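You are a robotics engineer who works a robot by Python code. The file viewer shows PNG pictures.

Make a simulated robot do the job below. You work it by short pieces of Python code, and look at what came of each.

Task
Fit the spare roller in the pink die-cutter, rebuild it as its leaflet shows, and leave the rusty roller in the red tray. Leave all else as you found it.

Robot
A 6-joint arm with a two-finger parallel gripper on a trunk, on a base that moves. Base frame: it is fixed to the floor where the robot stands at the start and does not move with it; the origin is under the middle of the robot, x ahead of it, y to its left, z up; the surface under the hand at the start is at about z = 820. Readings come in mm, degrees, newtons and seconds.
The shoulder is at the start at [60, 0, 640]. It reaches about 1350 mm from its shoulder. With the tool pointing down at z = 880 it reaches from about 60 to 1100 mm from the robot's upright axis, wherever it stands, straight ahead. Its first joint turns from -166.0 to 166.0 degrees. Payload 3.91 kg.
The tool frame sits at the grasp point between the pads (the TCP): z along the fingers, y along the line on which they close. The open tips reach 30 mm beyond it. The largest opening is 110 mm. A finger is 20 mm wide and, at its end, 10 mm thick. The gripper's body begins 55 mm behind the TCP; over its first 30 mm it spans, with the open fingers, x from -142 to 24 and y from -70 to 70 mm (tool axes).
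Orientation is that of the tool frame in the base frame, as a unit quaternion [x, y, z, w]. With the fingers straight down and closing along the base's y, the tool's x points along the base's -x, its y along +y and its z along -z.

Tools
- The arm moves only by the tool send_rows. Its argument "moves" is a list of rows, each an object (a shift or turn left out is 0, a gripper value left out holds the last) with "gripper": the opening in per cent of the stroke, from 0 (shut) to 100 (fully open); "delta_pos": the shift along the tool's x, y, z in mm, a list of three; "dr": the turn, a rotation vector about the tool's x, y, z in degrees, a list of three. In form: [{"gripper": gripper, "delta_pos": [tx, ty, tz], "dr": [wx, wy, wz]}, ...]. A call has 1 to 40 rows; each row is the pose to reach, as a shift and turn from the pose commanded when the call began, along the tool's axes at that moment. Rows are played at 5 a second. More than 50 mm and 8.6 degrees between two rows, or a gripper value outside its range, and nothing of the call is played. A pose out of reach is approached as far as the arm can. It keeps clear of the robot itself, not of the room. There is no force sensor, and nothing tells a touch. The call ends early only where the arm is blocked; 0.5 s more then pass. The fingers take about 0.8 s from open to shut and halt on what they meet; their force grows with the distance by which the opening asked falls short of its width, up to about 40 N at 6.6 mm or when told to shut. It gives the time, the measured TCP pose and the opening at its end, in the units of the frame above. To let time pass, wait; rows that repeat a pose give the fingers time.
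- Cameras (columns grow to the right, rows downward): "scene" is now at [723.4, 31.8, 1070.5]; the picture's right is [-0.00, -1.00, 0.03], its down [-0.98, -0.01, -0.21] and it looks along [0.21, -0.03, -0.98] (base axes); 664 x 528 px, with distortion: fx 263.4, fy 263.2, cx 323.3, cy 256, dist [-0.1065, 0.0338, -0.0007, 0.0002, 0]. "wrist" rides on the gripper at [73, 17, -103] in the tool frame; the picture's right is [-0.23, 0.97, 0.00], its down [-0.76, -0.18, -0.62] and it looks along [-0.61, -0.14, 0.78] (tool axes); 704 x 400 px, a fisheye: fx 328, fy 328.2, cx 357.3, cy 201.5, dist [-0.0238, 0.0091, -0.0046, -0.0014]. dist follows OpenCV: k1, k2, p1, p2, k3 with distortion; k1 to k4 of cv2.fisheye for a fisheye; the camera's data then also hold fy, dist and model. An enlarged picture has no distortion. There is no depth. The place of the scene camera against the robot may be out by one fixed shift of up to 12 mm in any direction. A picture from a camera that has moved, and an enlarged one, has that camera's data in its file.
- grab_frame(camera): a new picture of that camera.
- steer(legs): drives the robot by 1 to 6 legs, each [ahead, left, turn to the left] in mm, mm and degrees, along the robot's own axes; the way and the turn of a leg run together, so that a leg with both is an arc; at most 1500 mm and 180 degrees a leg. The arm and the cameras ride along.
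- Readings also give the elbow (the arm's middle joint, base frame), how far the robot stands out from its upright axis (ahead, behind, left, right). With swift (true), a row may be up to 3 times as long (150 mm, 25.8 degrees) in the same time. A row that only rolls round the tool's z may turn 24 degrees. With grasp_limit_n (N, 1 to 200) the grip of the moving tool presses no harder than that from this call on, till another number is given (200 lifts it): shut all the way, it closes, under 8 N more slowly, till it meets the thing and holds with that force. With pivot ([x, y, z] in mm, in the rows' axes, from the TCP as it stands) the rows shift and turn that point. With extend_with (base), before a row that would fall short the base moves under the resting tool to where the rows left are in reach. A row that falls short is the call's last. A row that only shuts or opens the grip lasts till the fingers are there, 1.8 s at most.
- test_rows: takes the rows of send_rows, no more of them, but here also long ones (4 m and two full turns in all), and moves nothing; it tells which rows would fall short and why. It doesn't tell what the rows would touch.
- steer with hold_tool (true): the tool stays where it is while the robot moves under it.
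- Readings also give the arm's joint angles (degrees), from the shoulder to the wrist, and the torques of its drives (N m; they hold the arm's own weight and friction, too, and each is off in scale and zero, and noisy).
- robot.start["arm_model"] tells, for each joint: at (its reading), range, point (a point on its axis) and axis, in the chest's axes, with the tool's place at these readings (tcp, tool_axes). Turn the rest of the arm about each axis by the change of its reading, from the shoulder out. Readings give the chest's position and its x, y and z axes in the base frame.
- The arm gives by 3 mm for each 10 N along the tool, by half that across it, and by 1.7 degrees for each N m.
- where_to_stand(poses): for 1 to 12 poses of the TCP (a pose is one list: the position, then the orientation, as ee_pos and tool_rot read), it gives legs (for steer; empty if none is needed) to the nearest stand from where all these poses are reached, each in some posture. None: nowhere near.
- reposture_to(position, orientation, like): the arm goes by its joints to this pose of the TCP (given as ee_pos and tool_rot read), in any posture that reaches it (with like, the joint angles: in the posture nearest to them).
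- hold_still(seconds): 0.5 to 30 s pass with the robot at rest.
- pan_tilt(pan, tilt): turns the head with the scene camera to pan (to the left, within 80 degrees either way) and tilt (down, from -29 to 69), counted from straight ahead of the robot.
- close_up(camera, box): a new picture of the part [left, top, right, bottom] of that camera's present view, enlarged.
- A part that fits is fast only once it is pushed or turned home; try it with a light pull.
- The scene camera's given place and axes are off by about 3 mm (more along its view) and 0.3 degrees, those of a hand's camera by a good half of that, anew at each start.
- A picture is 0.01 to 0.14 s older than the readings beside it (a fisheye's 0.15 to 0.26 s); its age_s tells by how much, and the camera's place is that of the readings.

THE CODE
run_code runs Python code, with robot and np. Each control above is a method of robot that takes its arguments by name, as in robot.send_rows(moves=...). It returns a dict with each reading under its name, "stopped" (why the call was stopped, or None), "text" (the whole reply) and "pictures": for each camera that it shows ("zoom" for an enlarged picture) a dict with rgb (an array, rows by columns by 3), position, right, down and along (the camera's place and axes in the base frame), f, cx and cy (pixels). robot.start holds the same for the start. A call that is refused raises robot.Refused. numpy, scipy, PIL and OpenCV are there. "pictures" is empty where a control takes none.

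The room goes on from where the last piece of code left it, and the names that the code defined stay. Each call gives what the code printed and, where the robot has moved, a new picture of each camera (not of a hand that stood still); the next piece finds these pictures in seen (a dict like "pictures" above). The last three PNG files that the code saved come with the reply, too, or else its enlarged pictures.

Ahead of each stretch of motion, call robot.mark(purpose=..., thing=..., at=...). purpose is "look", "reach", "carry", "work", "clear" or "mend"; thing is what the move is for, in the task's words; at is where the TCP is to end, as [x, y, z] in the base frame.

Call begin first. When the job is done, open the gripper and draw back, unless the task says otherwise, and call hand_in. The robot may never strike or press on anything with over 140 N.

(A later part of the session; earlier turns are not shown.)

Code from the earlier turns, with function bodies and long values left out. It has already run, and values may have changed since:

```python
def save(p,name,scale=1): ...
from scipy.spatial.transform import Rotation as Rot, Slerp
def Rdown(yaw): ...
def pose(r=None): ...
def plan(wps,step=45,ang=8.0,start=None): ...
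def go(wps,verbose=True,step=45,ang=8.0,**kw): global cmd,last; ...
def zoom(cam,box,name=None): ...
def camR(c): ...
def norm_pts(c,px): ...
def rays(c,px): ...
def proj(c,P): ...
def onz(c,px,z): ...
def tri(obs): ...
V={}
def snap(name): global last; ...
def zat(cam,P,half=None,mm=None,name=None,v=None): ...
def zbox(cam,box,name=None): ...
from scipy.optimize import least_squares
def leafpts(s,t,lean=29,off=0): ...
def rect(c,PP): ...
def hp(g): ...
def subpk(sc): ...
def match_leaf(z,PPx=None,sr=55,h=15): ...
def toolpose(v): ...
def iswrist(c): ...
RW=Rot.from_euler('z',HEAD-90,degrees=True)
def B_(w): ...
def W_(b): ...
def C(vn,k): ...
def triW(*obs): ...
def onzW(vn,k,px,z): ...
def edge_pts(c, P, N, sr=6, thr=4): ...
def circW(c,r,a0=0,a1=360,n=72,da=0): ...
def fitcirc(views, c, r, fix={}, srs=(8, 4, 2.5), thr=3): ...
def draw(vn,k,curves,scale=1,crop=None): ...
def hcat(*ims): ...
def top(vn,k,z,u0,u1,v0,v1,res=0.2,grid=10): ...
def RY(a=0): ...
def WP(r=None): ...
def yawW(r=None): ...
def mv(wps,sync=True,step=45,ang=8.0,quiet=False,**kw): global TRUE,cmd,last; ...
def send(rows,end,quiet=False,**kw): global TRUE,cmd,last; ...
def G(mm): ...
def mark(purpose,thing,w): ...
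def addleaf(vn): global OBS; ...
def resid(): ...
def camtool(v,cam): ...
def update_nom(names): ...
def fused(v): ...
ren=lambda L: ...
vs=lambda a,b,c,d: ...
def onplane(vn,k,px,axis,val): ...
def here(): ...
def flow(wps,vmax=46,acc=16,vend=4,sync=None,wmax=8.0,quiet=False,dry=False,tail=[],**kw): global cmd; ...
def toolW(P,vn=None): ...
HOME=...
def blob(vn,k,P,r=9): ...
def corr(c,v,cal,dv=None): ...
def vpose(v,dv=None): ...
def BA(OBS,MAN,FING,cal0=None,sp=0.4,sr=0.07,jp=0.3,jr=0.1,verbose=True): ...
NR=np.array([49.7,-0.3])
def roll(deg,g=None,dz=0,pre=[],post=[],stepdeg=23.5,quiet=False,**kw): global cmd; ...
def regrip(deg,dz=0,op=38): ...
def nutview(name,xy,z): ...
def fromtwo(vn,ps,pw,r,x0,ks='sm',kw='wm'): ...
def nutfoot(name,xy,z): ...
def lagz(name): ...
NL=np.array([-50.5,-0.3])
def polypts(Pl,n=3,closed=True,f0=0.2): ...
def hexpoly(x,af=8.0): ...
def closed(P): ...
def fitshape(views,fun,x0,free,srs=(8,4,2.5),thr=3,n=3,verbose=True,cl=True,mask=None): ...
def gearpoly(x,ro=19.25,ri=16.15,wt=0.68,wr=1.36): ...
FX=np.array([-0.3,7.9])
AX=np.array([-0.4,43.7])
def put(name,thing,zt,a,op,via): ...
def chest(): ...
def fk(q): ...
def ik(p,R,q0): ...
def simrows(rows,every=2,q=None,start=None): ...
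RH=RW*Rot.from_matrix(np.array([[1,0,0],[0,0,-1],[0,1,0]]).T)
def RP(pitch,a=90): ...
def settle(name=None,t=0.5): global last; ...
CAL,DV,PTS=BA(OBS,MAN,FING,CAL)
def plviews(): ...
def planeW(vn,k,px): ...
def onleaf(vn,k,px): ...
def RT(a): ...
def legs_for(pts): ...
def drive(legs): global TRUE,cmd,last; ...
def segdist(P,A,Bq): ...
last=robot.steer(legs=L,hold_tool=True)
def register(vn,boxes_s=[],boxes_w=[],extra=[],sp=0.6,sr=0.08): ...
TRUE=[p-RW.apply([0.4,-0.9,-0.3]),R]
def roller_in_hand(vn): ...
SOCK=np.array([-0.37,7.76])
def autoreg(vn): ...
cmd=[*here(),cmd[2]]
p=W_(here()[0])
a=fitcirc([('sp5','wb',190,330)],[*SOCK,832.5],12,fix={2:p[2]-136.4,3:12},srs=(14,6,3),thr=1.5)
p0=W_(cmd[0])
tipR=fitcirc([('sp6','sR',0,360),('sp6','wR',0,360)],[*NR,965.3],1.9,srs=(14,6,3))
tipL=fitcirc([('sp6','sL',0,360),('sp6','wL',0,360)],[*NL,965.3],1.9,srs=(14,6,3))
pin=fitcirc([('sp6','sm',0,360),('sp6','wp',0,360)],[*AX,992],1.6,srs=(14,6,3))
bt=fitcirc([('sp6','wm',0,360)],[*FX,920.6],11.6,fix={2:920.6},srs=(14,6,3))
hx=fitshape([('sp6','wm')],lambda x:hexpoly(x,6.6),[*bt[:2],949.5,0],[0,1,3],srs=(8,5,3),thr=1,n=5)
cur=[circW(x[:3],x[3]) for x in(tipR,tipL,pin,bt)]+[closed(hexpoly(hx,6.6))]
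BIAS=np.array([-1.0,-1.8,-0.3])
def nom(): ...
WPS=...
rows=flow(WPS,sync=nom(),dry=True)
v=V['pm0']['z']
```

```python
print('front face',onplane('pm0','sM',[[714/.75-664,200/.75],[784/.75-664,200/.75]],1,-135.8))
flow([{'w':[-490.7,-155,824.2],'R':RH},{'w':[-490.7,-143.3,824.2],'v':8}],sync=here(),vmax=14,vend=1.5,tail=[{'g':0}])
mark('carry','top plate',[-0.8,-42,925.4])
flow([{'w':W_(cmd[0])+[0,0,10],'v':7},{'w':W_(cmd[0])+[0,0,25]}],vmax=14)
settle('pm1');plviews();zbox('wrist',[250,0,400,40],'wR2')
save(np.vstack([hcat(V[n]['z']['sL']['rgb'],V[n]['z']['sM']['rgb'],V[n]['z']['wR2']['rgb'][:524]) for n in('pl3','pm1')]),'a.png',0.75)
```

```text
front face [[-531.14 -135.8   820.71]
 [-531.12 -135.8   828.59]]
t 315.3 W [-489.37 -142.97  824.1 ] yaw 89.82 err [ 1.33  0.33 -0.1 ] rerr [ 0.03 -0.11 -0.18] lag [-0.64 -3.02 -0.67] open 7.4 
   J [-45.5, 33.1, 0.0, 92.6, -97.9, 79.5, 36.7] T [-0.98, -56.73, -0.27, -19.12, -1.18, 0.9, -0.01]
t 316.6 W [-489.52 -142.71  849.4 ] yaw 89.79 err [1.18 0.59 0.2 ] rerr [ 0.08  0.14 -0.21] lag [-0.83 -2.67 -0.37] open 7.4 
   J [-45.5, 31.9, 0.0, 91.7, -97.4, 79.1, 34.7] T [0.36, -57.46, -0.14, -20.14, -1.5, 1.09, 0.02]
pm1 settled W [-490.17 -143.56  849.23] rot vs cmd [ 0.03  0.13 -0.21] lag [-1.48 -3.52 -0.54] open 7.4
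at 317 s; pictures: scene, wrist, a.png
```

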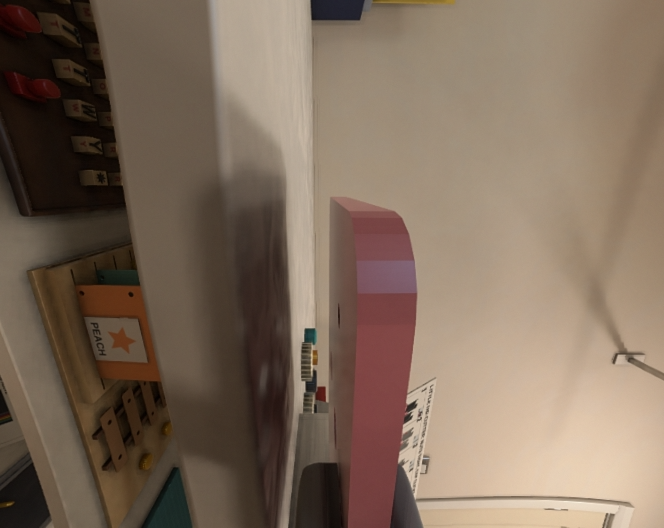

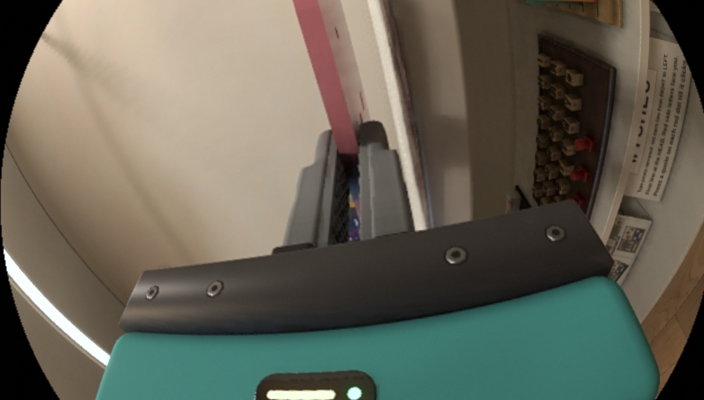

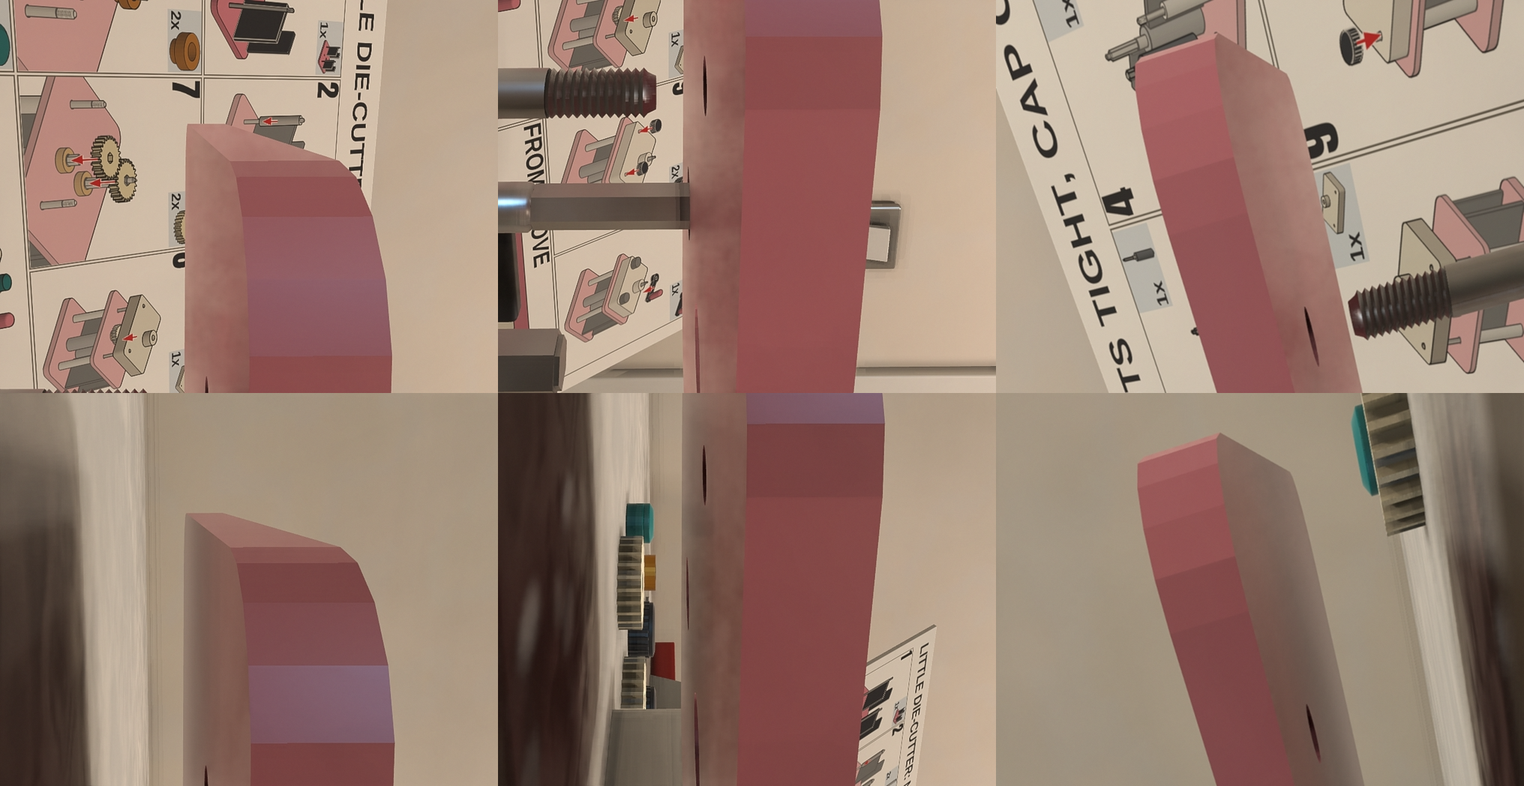

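```python
p2,R2=vpose(V['pl2']);toT=lambda w:R2.inv().apply(B_(w)-p2)
print('holes in tool (first grip)',toT([-50.2,-0.15,921.4]),toT([49.8,-0.15,921.4]))
F=[('sM',[-50.2,-.15,921.4],(-0.5,-4)),('sM',[-65,-34.6,925],(2,-7)),('sL',[-80,71,925],(-0.5,-4)),('sL',[-80,-20,929],(3,-7.5)),('wR2',[49.8,-.15,921.4],(2,3.3)),('wR2',[79,-24,921.4],(4,7))]
def f(d):
    r=[]
    for k,w,dp in F:
        P=toT(w);Q=Rot.from_euler('y',d[2],degrees=True).apply(P-[0,0,42])+[0,0,42]+[d[0],0,d[1]]
        v=V['pl3'];p,R=vpose(v);c=corr(v['z'][k],v,CAL)
        r+=list(proj(c,p+R.apply(Q))[0]-proj(c,p+R.apply(P))[0]-np.array(dp)/.75)
    return np.array(r)
s=least_squares(f,np.zeros(3),diff_step=None,x_scale=1,jac=lambda d:np.array([(f(d+e*1e-2)-f(d))/1e-2 for e in np.eye(3)]).T);print(s.x,s.fun)
dpl=s.x
HL,HR=[Rot.from_euler('y',dpl[2],degrees=True).apply(toT(w)-[0,0,42])+[0,0,42]+[dpl[0],0,dpl[1]] for w in([-50.2,-.15,921.4],[49.8,-.15,921.4])];print(HL,HR)
def plate_target(z):
    d=RW.inv().apply(RH.apply(HR-HL));R=Rot.from_euler('z',-np.degrees(np.arctan2(d[1],d[0])),degrees=True)*RH
    w=np.array([-0.18,-0.15,0])-RW.inv().apply(R.apply((HL+HR)/2));w[2]=z;return w,R
w,RPL=plate_target(1004);print(w,RW.inv().apply(np.degrees((RPL*RH.inv()).as_rotvec())))
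flow([{'w':[-470,-140,915]},{'w':[-230,-105,1010]},{'w':w+[-40,-6,14],'R':RPL},{'w':w+[0,0,8]},{'w':w}],sync=nom(),vmax=42,acc=12,vend=2)
settle('pm2');plviews();zbox('wrist',[250,0,400,40],'wR2');v=V['pm2']['z']
save(hcat(v['sM']['rgb'],v['wM']['rgb'],v['wR']['rgb']),'a.png',0.75)
```

```text
holes in tool (first grip) [-49.26   3.95  41.88] [50.74  4.04 41.82]
[-0.63  0.11 -0.22] [ 0.81 -0.53 -1.37  1.08  0.81 -0.31 -2.48  0.32 -0.8   2.03 -2.08  0.77]
[-49.88   3.95  41.8 ] [50.12  4.04 42.13]
[  -0.43  -42.11 1004.  ] [ 0.    0.   -0.19]
t 321.1 W [  -0.1   -41.85 1003.6 ] yaw 89.86 err [ 0.33  0.27 -0.4 ] rerr [-0.1   0.15  0.05] lag [-0.67 -1.53 -0.7 ] open 7.4 
   J [-16.8, -10.6, 0.0, 129.6, -113.5, 54.3, 36.9] T [0.25, -15.32, 0.01, -21.35, -1.16, 1.15, 0.05]
pm2 settled W [  -0.5   -43.38 1003.79] rot vs cmd [-0.2   0.13  0.05] lag [-1.06 -3.07 -0.51] open 7.4
at 322 s; pictures: scene, wrist, a.png
```

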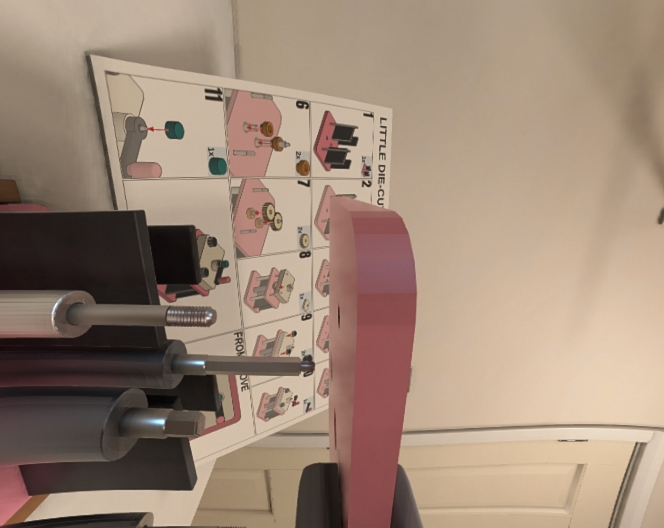

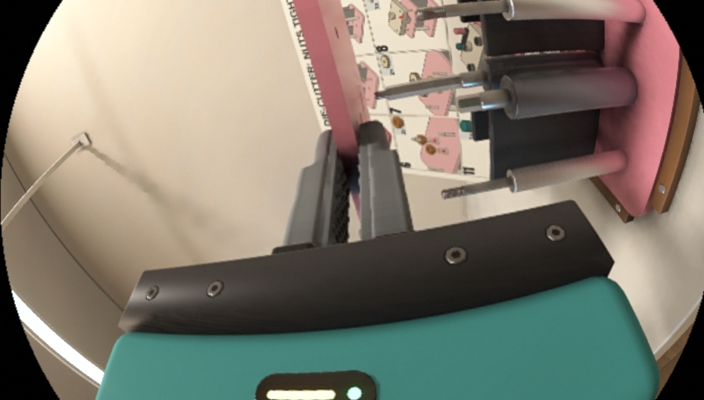

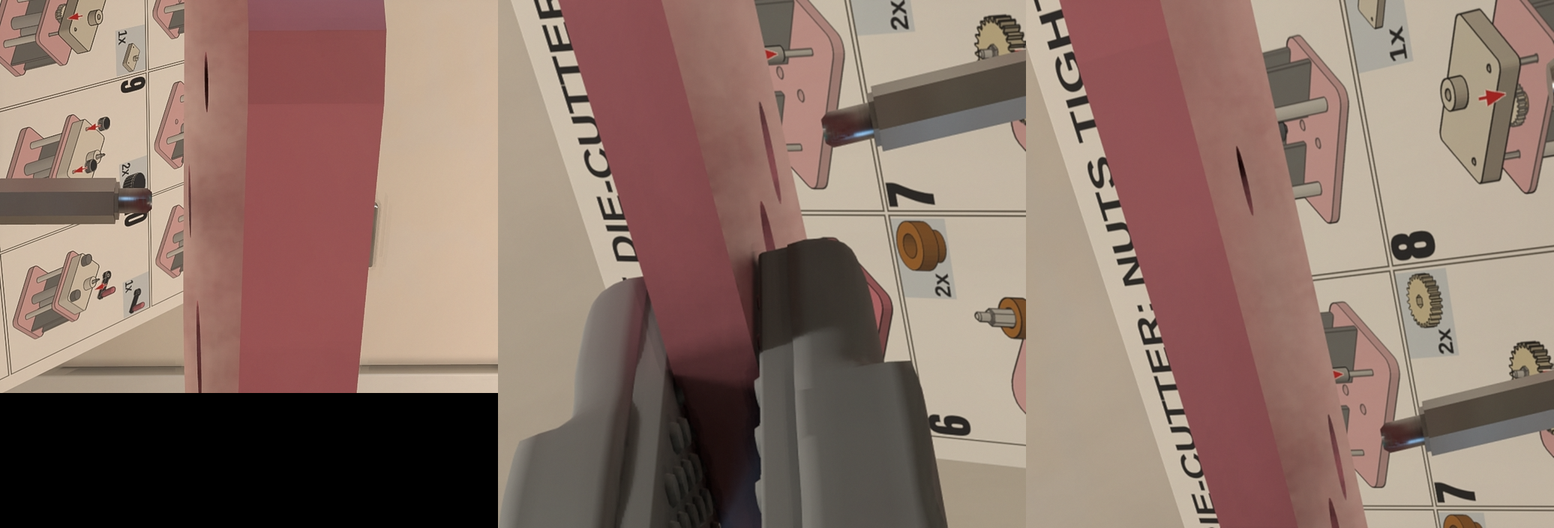

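```python
mark('work','top plate',[-0.4,-42,925.4])
p=W_(here()[0])
flow([{'w':[w[0],w[1]-0.3,997],'R':RPL},{'w':[w[0],w[1]-0.3,972.5]}],sync=here(),vmax=12,vend=1.5)
settle('pm3');zbox('scene',[270,285,370,364],'sL');zbox('wrist',[315,0,385,60],'wR');zbox('wrist',[375,170,445,240],'wL');zbox('wrist',[330,65,420,155],'wM')
v=V['pm3']['z'];p,R=here()
cur=[circW([*NL,965],2),circW([*NR,965],2),circW(W_(p+R.apply(HL)),3.5),circW(W_(p+R.apply(HR)),3.5)]
save(hcat(draw('pm3','sL',cur),draw('pm3','wR',cur),draw('pm3','wL',cur)),'a.png',0.75)
```

```text
t 322.9 W [ -0.42 -41.11 973.6 ] yaw 89.97 err [0.01 1.3  1.1 ] rerr [-0.01 -0.18  0.16] lag [-1.12 -1.87  0.59] open 7.4 
   J [-16.6, -9.0, 0.0, 131.8, -116.3, 55.8, 41.0] T [0.16, -15.85, -0.04, -20.63, -1.19, 1.29, 0.03]
pm3 settled W [ -1.25 -41.84 973.15] rot vs cmd [-0.02 -0.2   0.14] lag [-1.95 -2.6   0.14] open 7.4
at 323 s; pictures: scene, wrist, a.png
```

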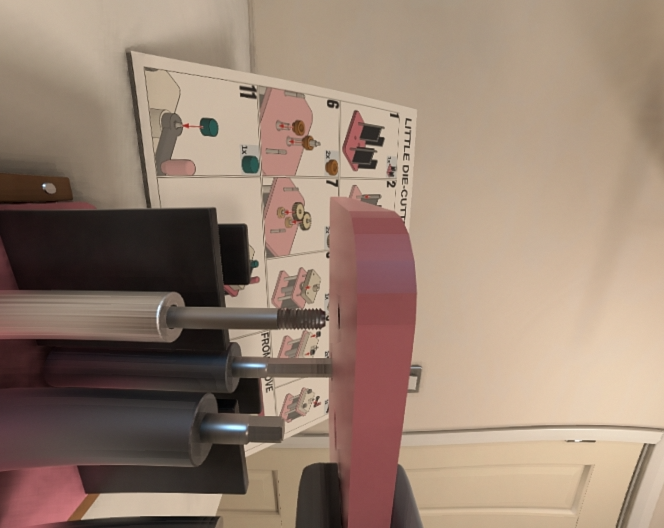

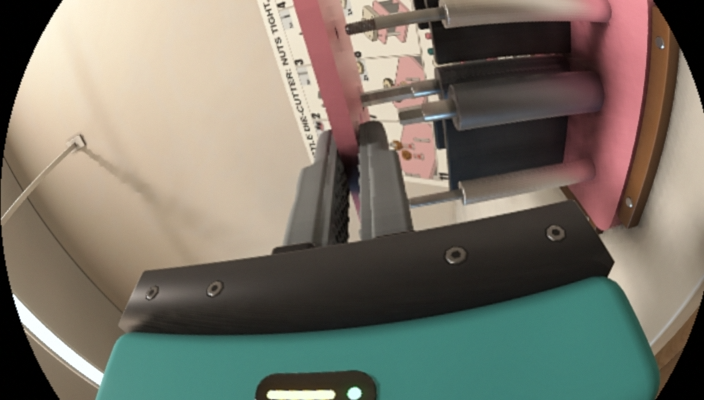

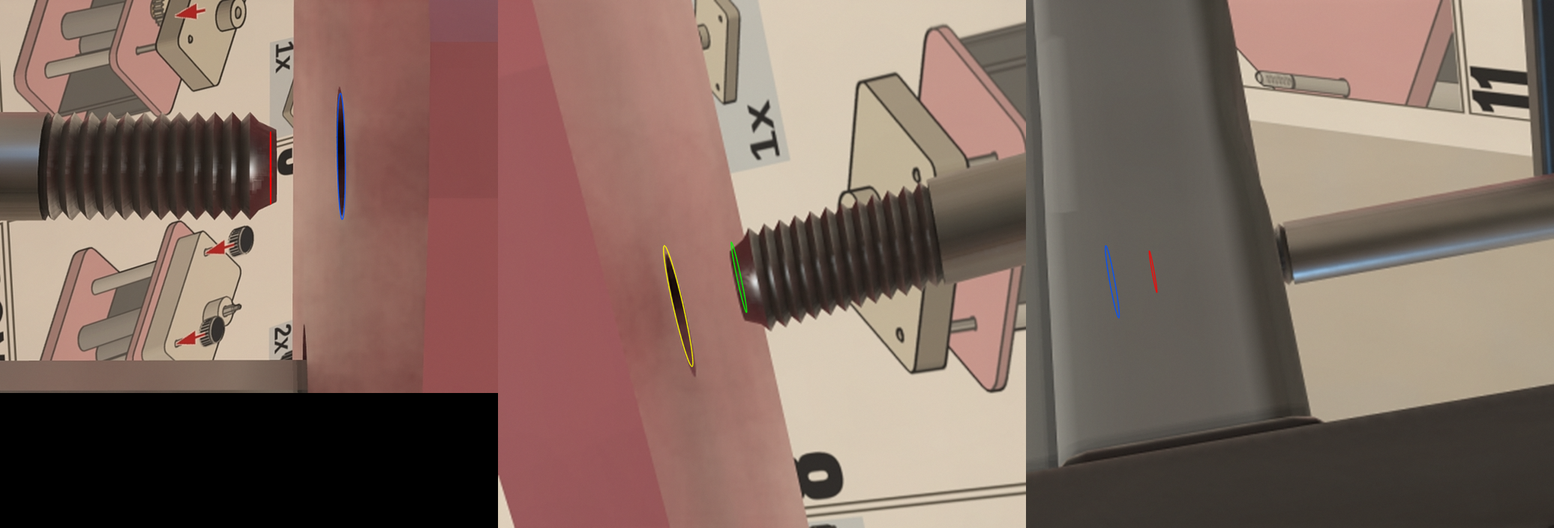

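```python
cmd=[*here(),cmd[2]];p=W_(cmd[0]);q_=np.array([p[0]+0.7,p[1]-0.2])
mv([{'w':[*q_,972]},{'w':[*q_,966],'step':1.6},{'w':[*q_,958],'step':3}],sync=False)
settle('pm4')
```

```text
t 325.7 W [ -0.04 -39.6  958.2 ] yaw 89.97 err [0.51 2.44 0.2 ] rerr [0.01 0.02 0.01] lag [-1.42 -0.22  0.34] open 7.4 
   J [-16.5, -8.1, 0.0, 132.9, -117.5, 56.6, 43.1] T [-0.06, -17.24, -0.16, -20.15, -1.1, 1.18, 0.03]
pm4 settled W [  0.12 -41.04 958.14] rot vs cmd [-0.02 -0.01 -0.04] lag [-1.26 -1.66  0.29] open 7.4
at 326 s; pictures: scene, wrist
```

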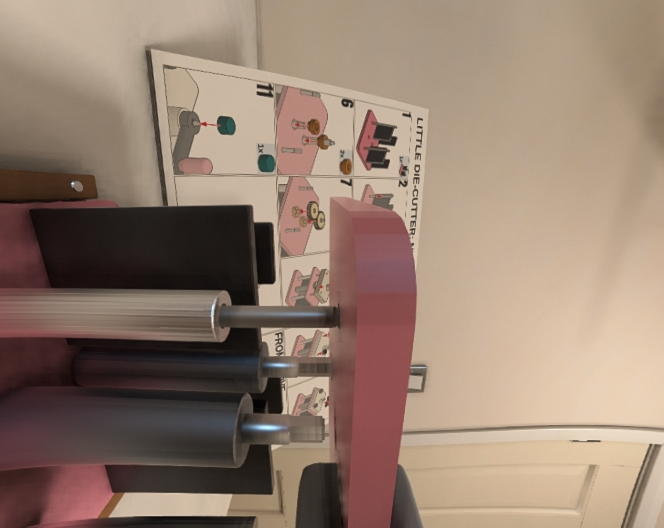

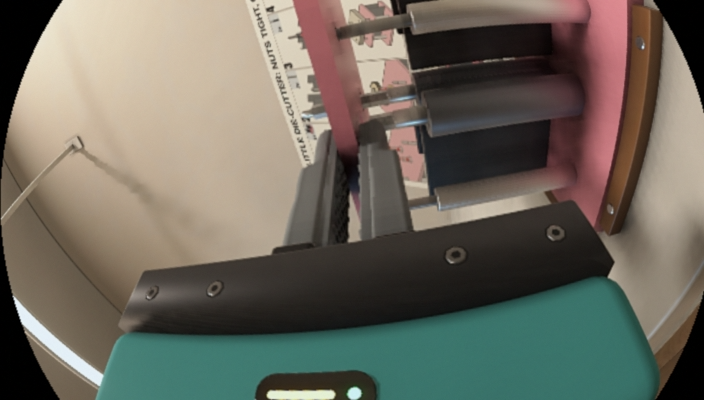

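```python
p0=W_(cmd[0])
flow([{'w':[p0[0]-0.2,p0[1]-0.3,945],'v':8},{'w':[p0[0]-0.2,p0[1]-0.3,924.6],'v':6}],vmax=10,vend=1.5)
settle('pm5')
mark('clear','top plate',[0,-90,926])
mv([{'g':G(26)}],sync=False,quiet=True)
settle('pm6');plviews();v=V['pm6']['z']
save(np.vstack([hcat(V[n]['z']['sL']['rgb'],V[n]['z']['sM']['rgb'],V[n]['z']['wR']['rgb'][:524]) for n in('pl2','pm6')]),'a.png',0.7)
```

```text
t 327.7 W [  0.58 -42.6  925.4 ] yaw 90.00 err [ 1.34 -0.26  0.8 ] rerr [0.34 0.11 0.04] lag [-0.55 -3.05  0.95] open 7.4 
   J [-16.6, -6.1, 0.0, 135.1, -120.1, 58.9, 47.8] T [-0.82, -16.37, -0.33, -17.95, -0.5, 0.5, -0.23]
pm5 settled W [ -0.04 -42.66 925.03] rot vs cmd [ 0.34  0.14 -0.04] lag [-1.18 -3.11  0.58] open 7.4
pm6 settled W [ -0.1  -42.2  923.74] rot vs cmd [ 0.04  0.13 -0.05] lag [-1.23 -2.65 -0.71] open 26.4
at 330 s; pictures: scene, wrist, a.png
```

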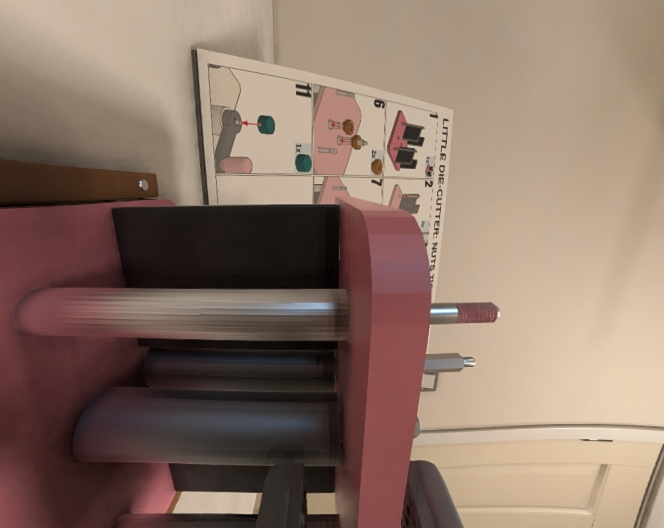

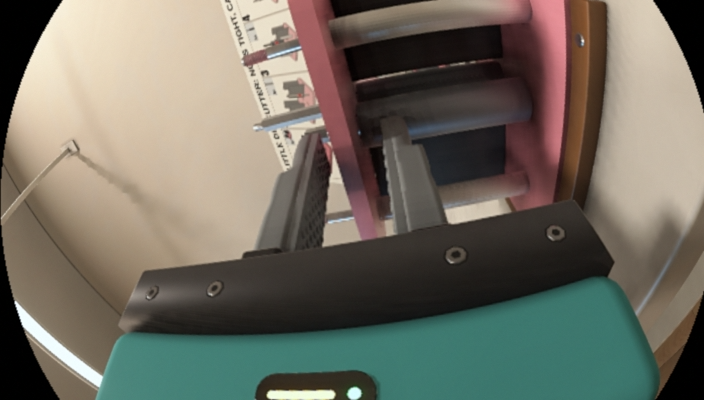

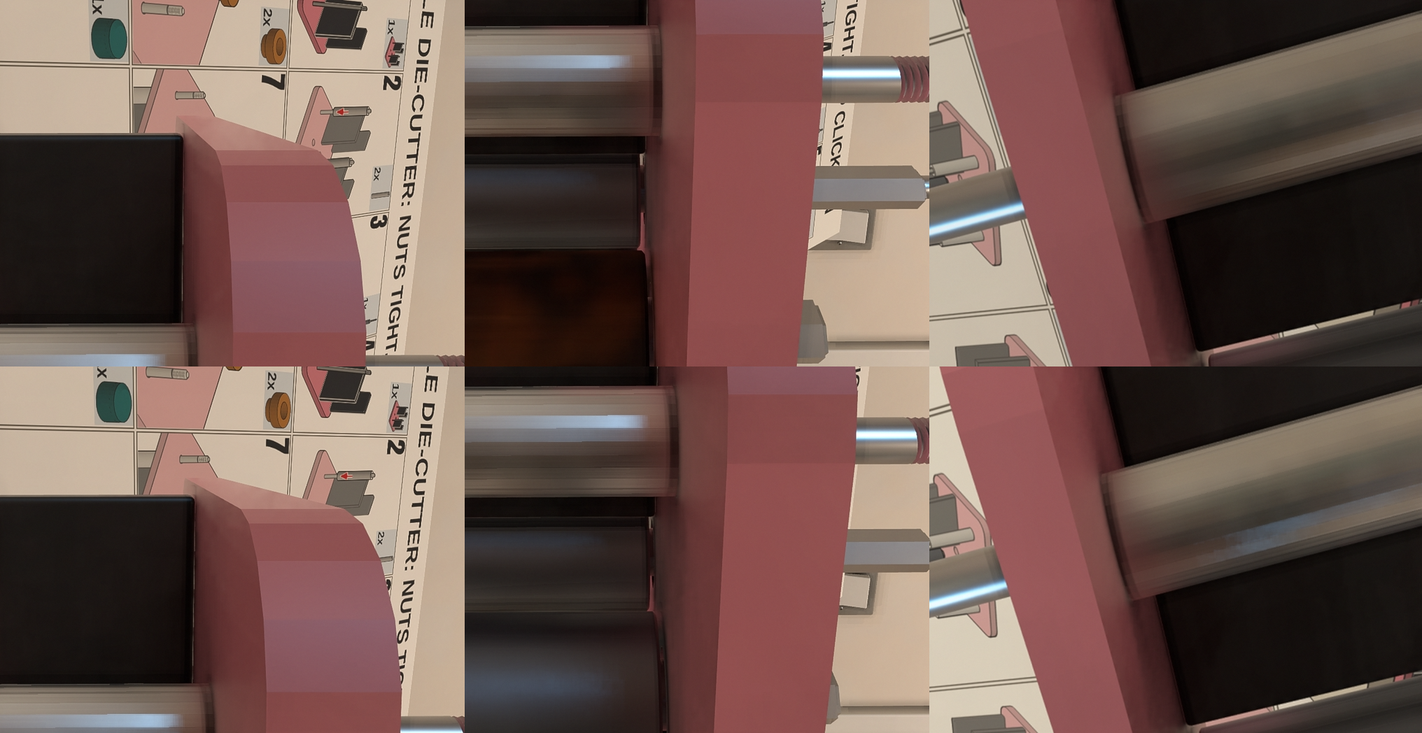

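```python
u,w=HOME['bushB']
mark('reach','rear bushing',[u,w,857.6])
flow([{'w':[0,-85,925],'R':RH,'v':25},{'w':[-30,-135,960],'R':RP(82,88)},{'w':[-150,-70,1020],'R':RP(45,65),'g':G(33)},{'w':[-290,90,985],'R':RP(8,20)},{'w':[u,w,905],'a':0},{'w':[u,w,880]}],sync=nom(),vend=3)
settle('pb0');zat('wrist',B_([u,w,832]),half=40,name='wm');zat('scene',B_([u,w,832]),half=60,name='sm')
x=fitcirc([('pb0','wm',0,360),('pb0','sm',0,360)],[u,w,833.6],10.5,fix={3:10.5},srs=(20,8,3))
save(hcat(draw('pb0','sm',[circW(x[:3],x[3])]),draw('pb0','wm',[circW(x[:3],x[3])])),'a.png',0.6)
```

```text
t 335.9 W [-342.01  158.74  878.8 ] yaw -0.07 err [-1.34  0.09 -1.2 ] rerr [-0.3  -0.2  -0.07] lag [-2.34 -1.71 -1.5 ] open 33.2 
   J [-12.5, 39.4, 0.0, 53.2, 0.0, 87.2, 43.6] T [0.55, -64.81, -0.16, -20.54, -0.11, -0.21, -0.14]
pb0 settled W [-340.42  158.54  878.88] rot vs cmd [-0.18 -0.06 -0.05] lag [-0.75 -1.91 -1.42] open 33.2
circle [-340.33  158.82  833.52   10.5 ] med res px 0.73 n 129
at 336 s; pictures: scene, wrist, a.png
```

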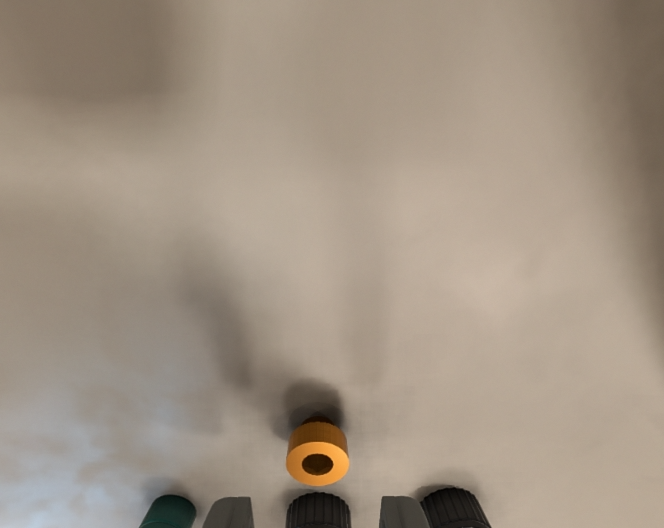

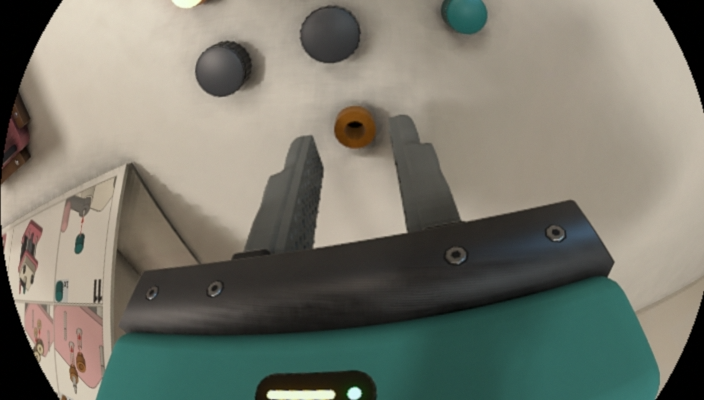

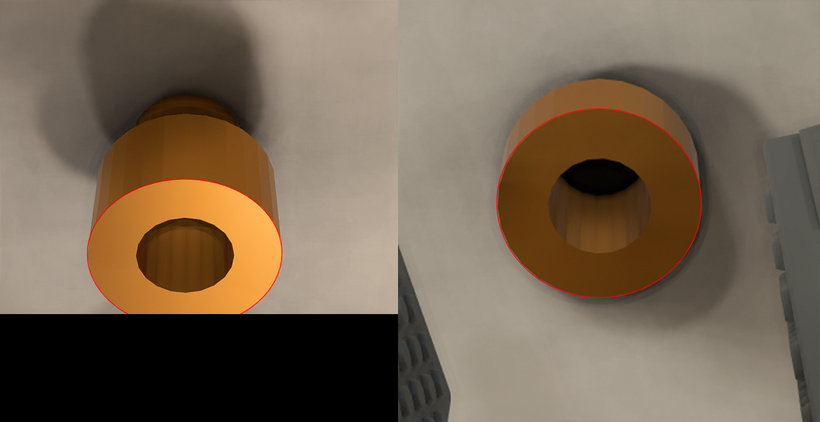

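```python
def pick_here(xy,z,a=0):
    flow([{'w':[*xy,z+8],'a':a},{'w':[*xy,z]}],sync=here(),vmax=16,vend=1.5,tail=[{'g':0}],quiet=True);print('gripped',last['opening'],WP())
pick_here(x[:2],857.9)
mark('carry','rear bushing',[*AX,961])
flow([{'w':[u,w,890]},{'w':[-250,105,1010]},{'w':[-60,48,1060]},{'w':[-0.6,43.4,1052]},{'w':[-0.6,43.4,1037]}],vend=2)
def bush_in_hand(vn):
    p=W_(here()[0]);zat('wrist',B_(p+[0,0,-30]),half=45,name='wm');zbox('scene',[256,425,376,520],'sm');zbox('scene',[256,440,376,528],'sm2')
    x=fitcirc([(vn,'wm',0,360),(vn,'sm2',50,130)],p+[0,0,-24.2],10.5,fix={3:10.5},srs=(14,6,3));t=toolW(x[:3],vn);print('bush top in tool',t);return x,t
settle('bb0');autoreg('bb0');x,tB=bush_in_hand('bb0')
pin=fitcirc([('bb0','sm',0,360)],[-0.6,43.4,991.9],1.7,fix={2:991.9,3:1.7},srs=(14,6,3))
cur=[circW(x[:3],10.5),circW(pin[:3],1.7),circW([-0.6,43.4,991.9],1.7)]
save(hcat(draw('bb0','sm',cur),draw('bb0','wm',cur)),'a.png',0.8)
```

```text
gripped 19.8 [-340.15  157.17  857.8 ]
t 341.6 W [  -0.07   42.33 1037.6 ] yaw 0.04 err [ 0.53 -1.07  0.6 ] rerr [ 0.39 -0.13  0.04] lag [-0.49 -2.79 -0.1 ] open 19.8 
   J [2.0, 6.8, 0.0, 85.7, -0.2, 87.1, 29.1] T [-0.86, -33.19, -0.15, -20.9, -0.07, -0.25, -0.06]
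bb0 settled W [  -1.25   43.21 1036.78] rot vs cmd [ 0.34 -0.11 -0.02] lag [-1.67 -1.91 -0.92] open 19.8
reg bb0 [41, 24, 24, 16] dW [-0.3  -0.35  0.08] [ 0.09 -0.09 -0.08] rms 1.52
circle [  -1.5    42.95 1012.6    10.5 ] med res px 0.46 n 128
bush top in tool [ 0.09  0.03 24.26]
circle [ -0.75  43.5  991.9    1.7 ] med res px 0.25 n 72
at 342 s; pictures: scene, wrist, a.png
```

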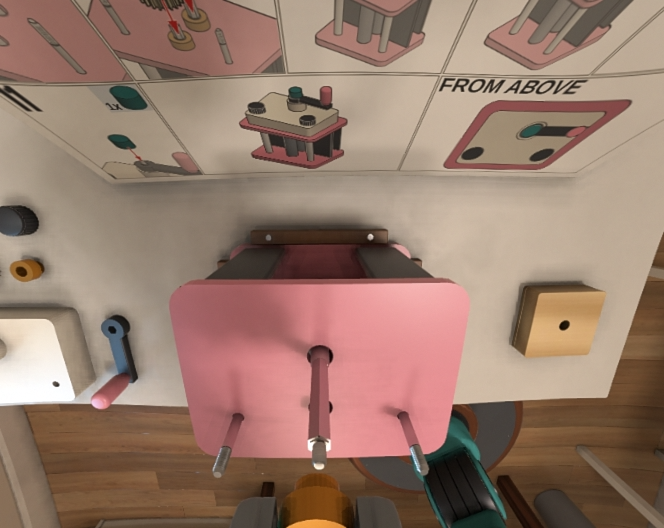

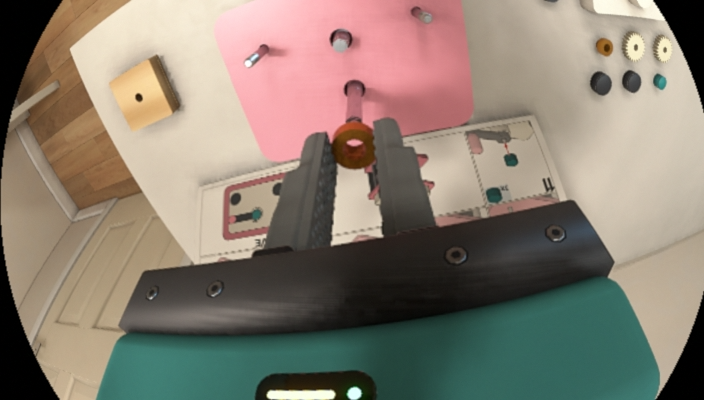

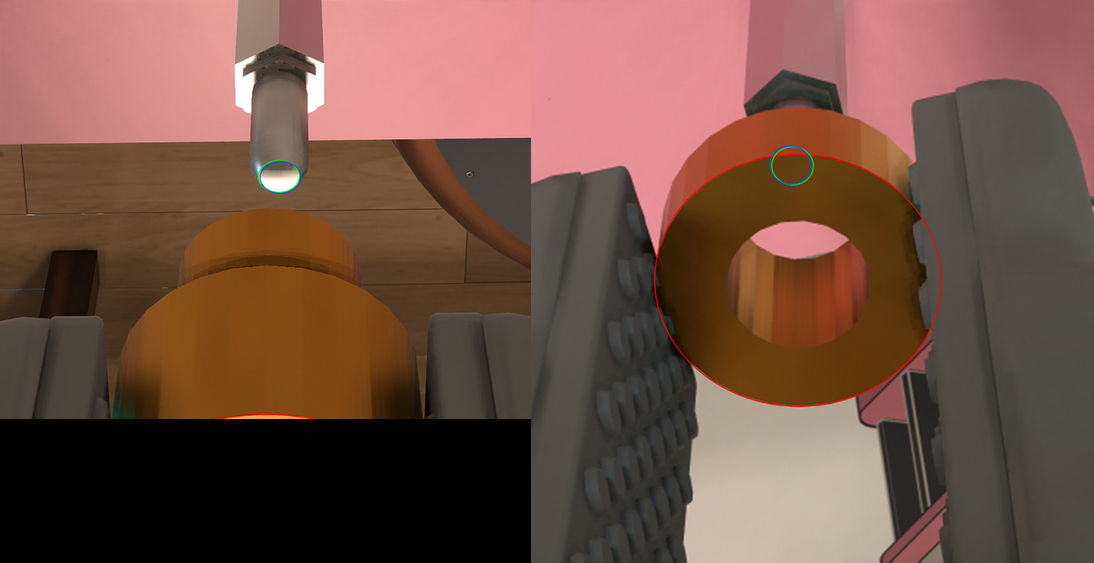

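```python
mark('work','rear bushing',[*AX,961])
cmd=[*here(),cmd[2]];p=W_(cmd[0]);q_=p[:2]+pin[:2]-x[:2]
mv([{'w':[*q_,1031],'a':0,'step':4},{'w':[*q_,1024],'step':3},{'w':[*q_,1016],'step':2}],sync=False)
settle('bb1');x,tB=bush_in_hand('bb1')
save(hcat(V['bb1']['z']['sm']['rgb'],V['bb1']['z']['wm']['rgb']),'a.png',0.7)
```

```text
t 344.3 W [   0.86   43.11 1017.8 ] yaw 0.04 err [ 1.66 -0.29  1.8 ] rerr [-0.31  0.27  0.04] lag [-0.21 -2.46  0.97] open 19.8 
   J [2.3, 6.9, 0.0, 87.8, 0.5, 85.2, 28.8] T [0.13, -34.09, -0.31, -20.9, -0.01, -0.22, -0.14]
bb1 settled W [   0.35   43.4  1016.58] rot vs cmd [-0.27  0.34 -0.01] lag [-0.72 -2.17 -0.25] open 19.8
circle [  0.35  43.29 992.24  10.5 ] med res px 0.45 n 117
bush top in tool [-0.   -0.14 24.34]
at 345 s; pictures: scene, wrist, a.png
```

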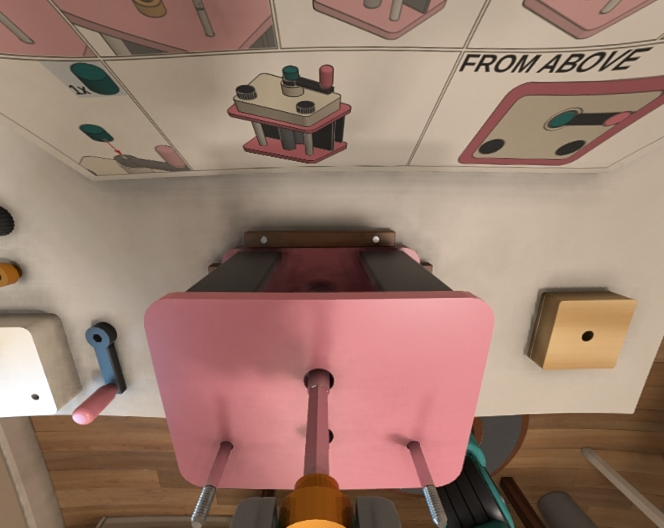

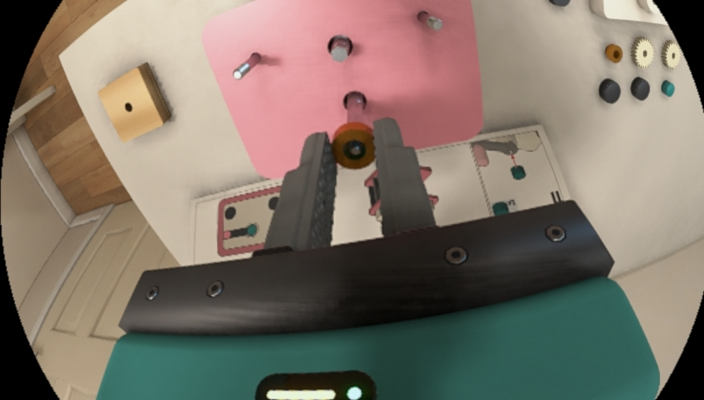

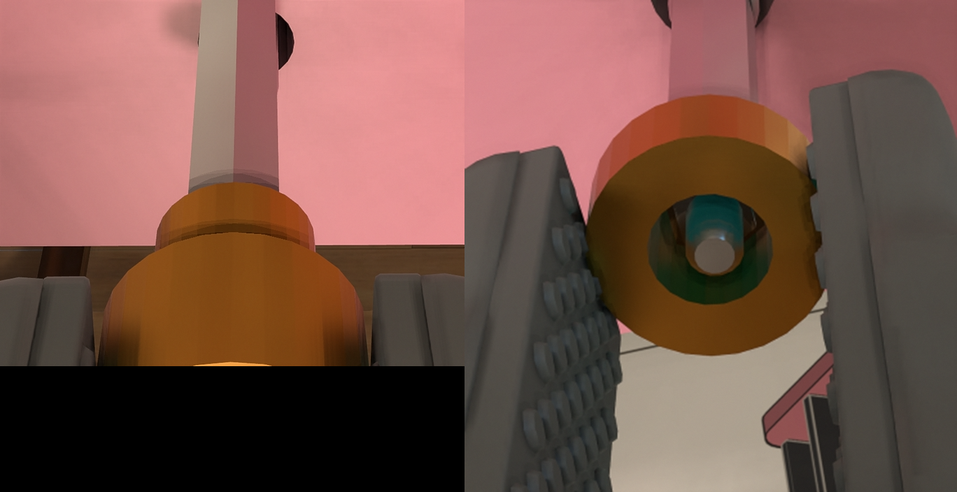

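```python
zat('scene',B_([*AX,929]),half=35,name='sh')
hB=fitcirc([('bb1','sh',-30,210)],[*AX,929.2],7.25,fix={2:929.2,3:7.25},srs=(14,6,3))
cmd=[*here(),cmd[2]];p=W_(cmd[0]);q_=p[:2]+hB[:2]-x[:2];print(q_)
flow([{'w':[*q_,1000],'a':0},{'w':[*q_,980],'v':10},{'w':[*q_,969.5],'v':3.5}],vmax=12,vend=1.5)
settle('bb2');x,tB=bush_in_hand('bb2');zat('scene',B_([*AX,929]),half=45,name='sh');print(last['joint torques'])
h=fitcirc([('bb2','sh',40,140)],[*AX,929.2],7.25,fix={2:929.2,3:7.25},srs=(14,6,3));print('hole-bush',h[:2]-x[:2])
cur=[circW(h[:3],7.25),circW(x[:3]-[0,0,14],7)]
save(hcat(draw('bb2','sh',cur),V['bb2']['z']['wm']['rgb']),'a.png',0.7)
```

```text
circle [  0.08  42.61 929.2    7.25] med res px 0.63 n 62
[ 0.08 42.72]
t 346.7 W [ -0.85  43.84 969.5 ] yaw 0.04 err [-0.94  1.12  0.  ] rerr [-0.3  -0.2   0.04] lag [-1.72 -1.07 -0.25] open 19.8 
   J [2.1, 7.2, 0.0, 92.4, 0.0, 80.6, 29.1] T [-0.79, -33.54, 0.05, -20.7, 0.02, -0.05, -0.09]
bb2 settled W [ -1.59  43.73 968.96] rot vs cmd [-0.28 -0.17  0.02] lag [-2.46 -1.18 -0.79] open 19.8
circle [ -1.53  43.62 944.64  10.5 ] med res px 0.26 n 117
bush top in tool [-0.02  0.   24.32]
[-0.44, -33.62, -0.08, -21.19, 0.01, -0.11, -0.11]
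circle [ -0.84  42.33 929.2    7.25] med res px 0.36 n 68
hole-bush [ 0.69 -1.3 ]
at 347 s; pictures: scene, wrist, a.png
```

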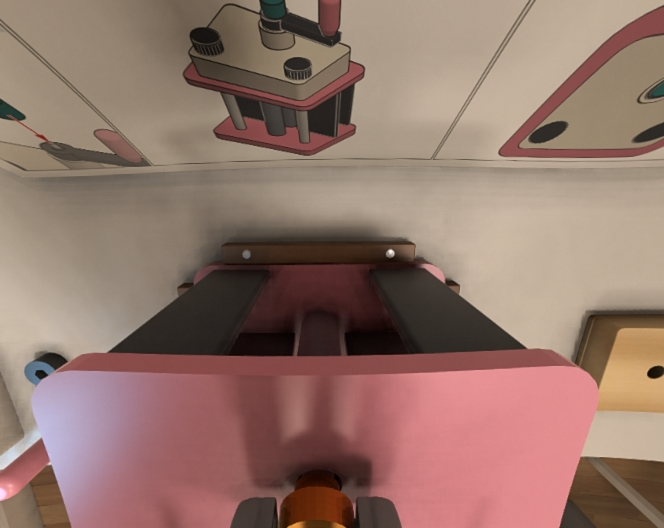

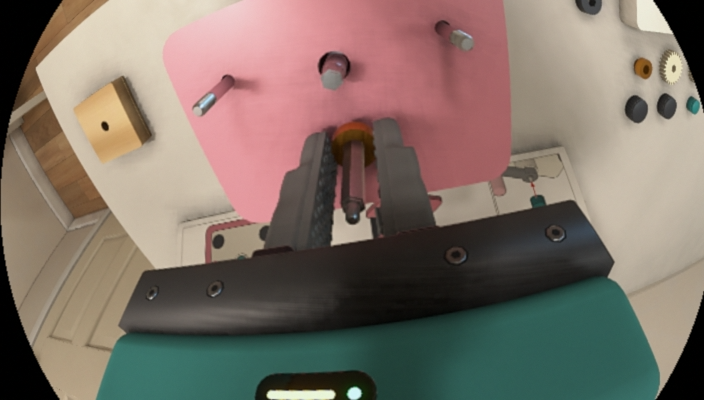

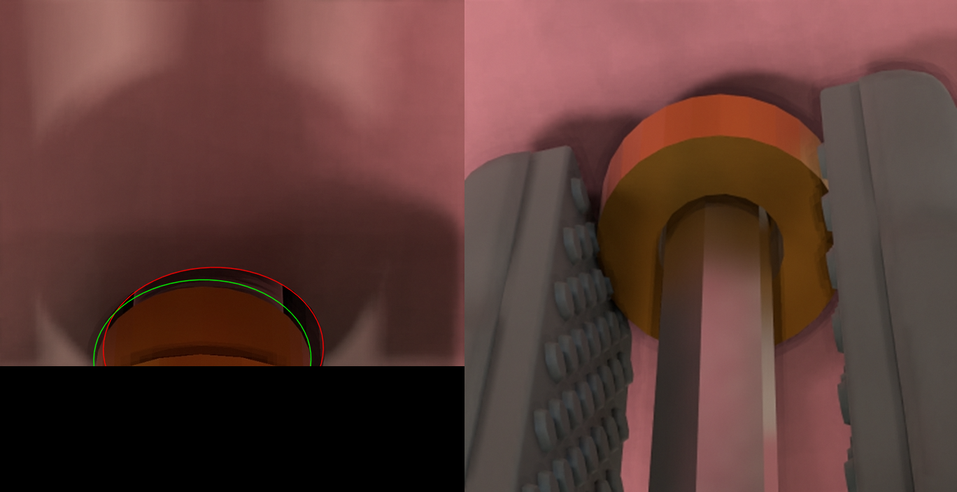

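```python
zat('wrist',B_([*FX,932]),half=28,name='wF');zbox('scene',[280,450,360,513],'sh')
for zz in(928.5,929.2,930):
    hF=fitcirc([('bb2','wF',150,390)],[-0.8,7,zz],7.25,fix={2:zz,3:7.25},srs=(14,6,3));h=fitcirc([('bb2','sh',40,140)],[-0.8,42.3+(zz-929.2)*1.35,zz],7.25,fix={2:zz,3:7.25},srs=(10,6,3));print(zz,h[:2]-hF[:2],'hole-bush',h[:2]-x[:2])
save(hcat(draw('bb2','sh',[circW(h[:3],7.25)]),draw('bb2','wF',[circW(hF[:3],7.25)])),'a.png',0.7)
```

```text
circle [ -0.63   8.   928.5    7.25] med res px 0.53 n 64
circle [ -0.85  41.36 928.5    7.25] med res px 0.55 n 69
928.5 [-0.22 33.36] hole-bush [ 0.67 -2.26]
circle [ -0.71   7.88 929.2    7.25] med res px 0.49 n 69
circle [ -0.84  42.36 929.2    7.25] med res px 0.48 n 68
929.2 [-0.13 34.48] hole-bush [ 0.68 -1.26]
circle [ -0.81   7.74 930.     7.25] med res px 0.26 n 69
circle [ -0.84  43.5  930.     7.25] med res px 0.33 n 67
930 [-0.03 35.76] hole-bush [ 0.69 -0.12]
at 347 s; pictures: a.png
```

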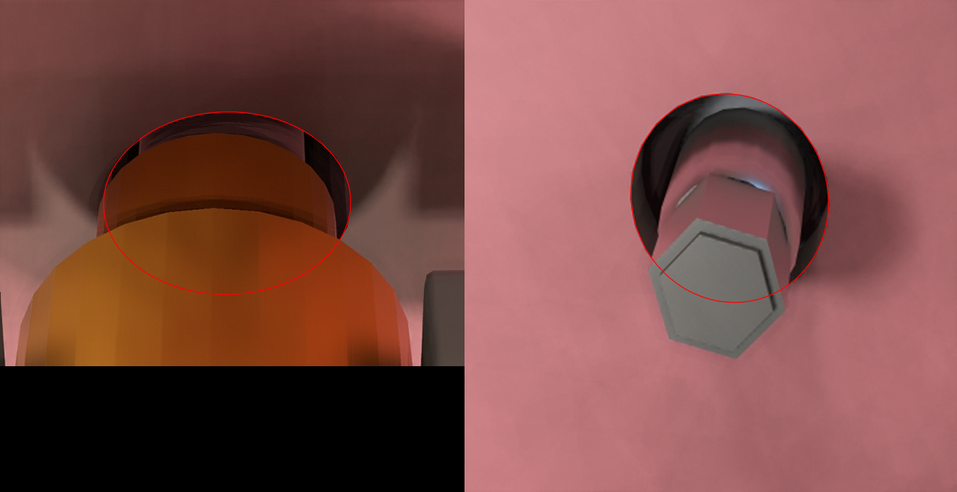

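```python
cmd=[*here(),cmd[2]];p=W_(cmd[0]);q_=p[:2]+[0.6,0]
mv([{'w':[*q_,p[2]]},{'n':1},{'w':[*q_,p[2]-3],'step':1},{'w':[*q_,p[2]-8],'step':2},{'n':1}],sync=False)
settle('bb3');x,tB=bush_in_hand('bb3');print(last['joint torques'])
save(hcat(V['bb3']['z']['sm']['rgb'],V['bb3']['z']['wm']['rgb']),'a.png',0.7)
```

```text
t 349.1 W [ -0.5   42.65 962.4 ] yaw 0.04 err [ 0.5  -1.07  1.44] rerr [-0.02 -0.03  0.02] lag [-1.95 -2.3   0.65] open 19.8 
   J [2.1, 7.2, 0.0, 93.1, 0.0, 79.8, 29.0] T [-0.92, -33.22, -0.18, -19.98, -0.02, -0.11, -0.05]
bb3 settled W [ -0.17  43.3  962.03] rot vs cmd [ 0.02 -0.   -0.03] lag [-1.62 -1.65  0.27] open 19.8
circle [ -0.09  43.19 937.69  10.5 ] med res px 0.27 n 115
bush top in tool [ 0.01 -0.01 24.33]
[-0.62, -31.97, -0.25, -20.09, 0.04, 0.04, -0.1]
at 350 s; pictures: scene, wrist, a.png
```

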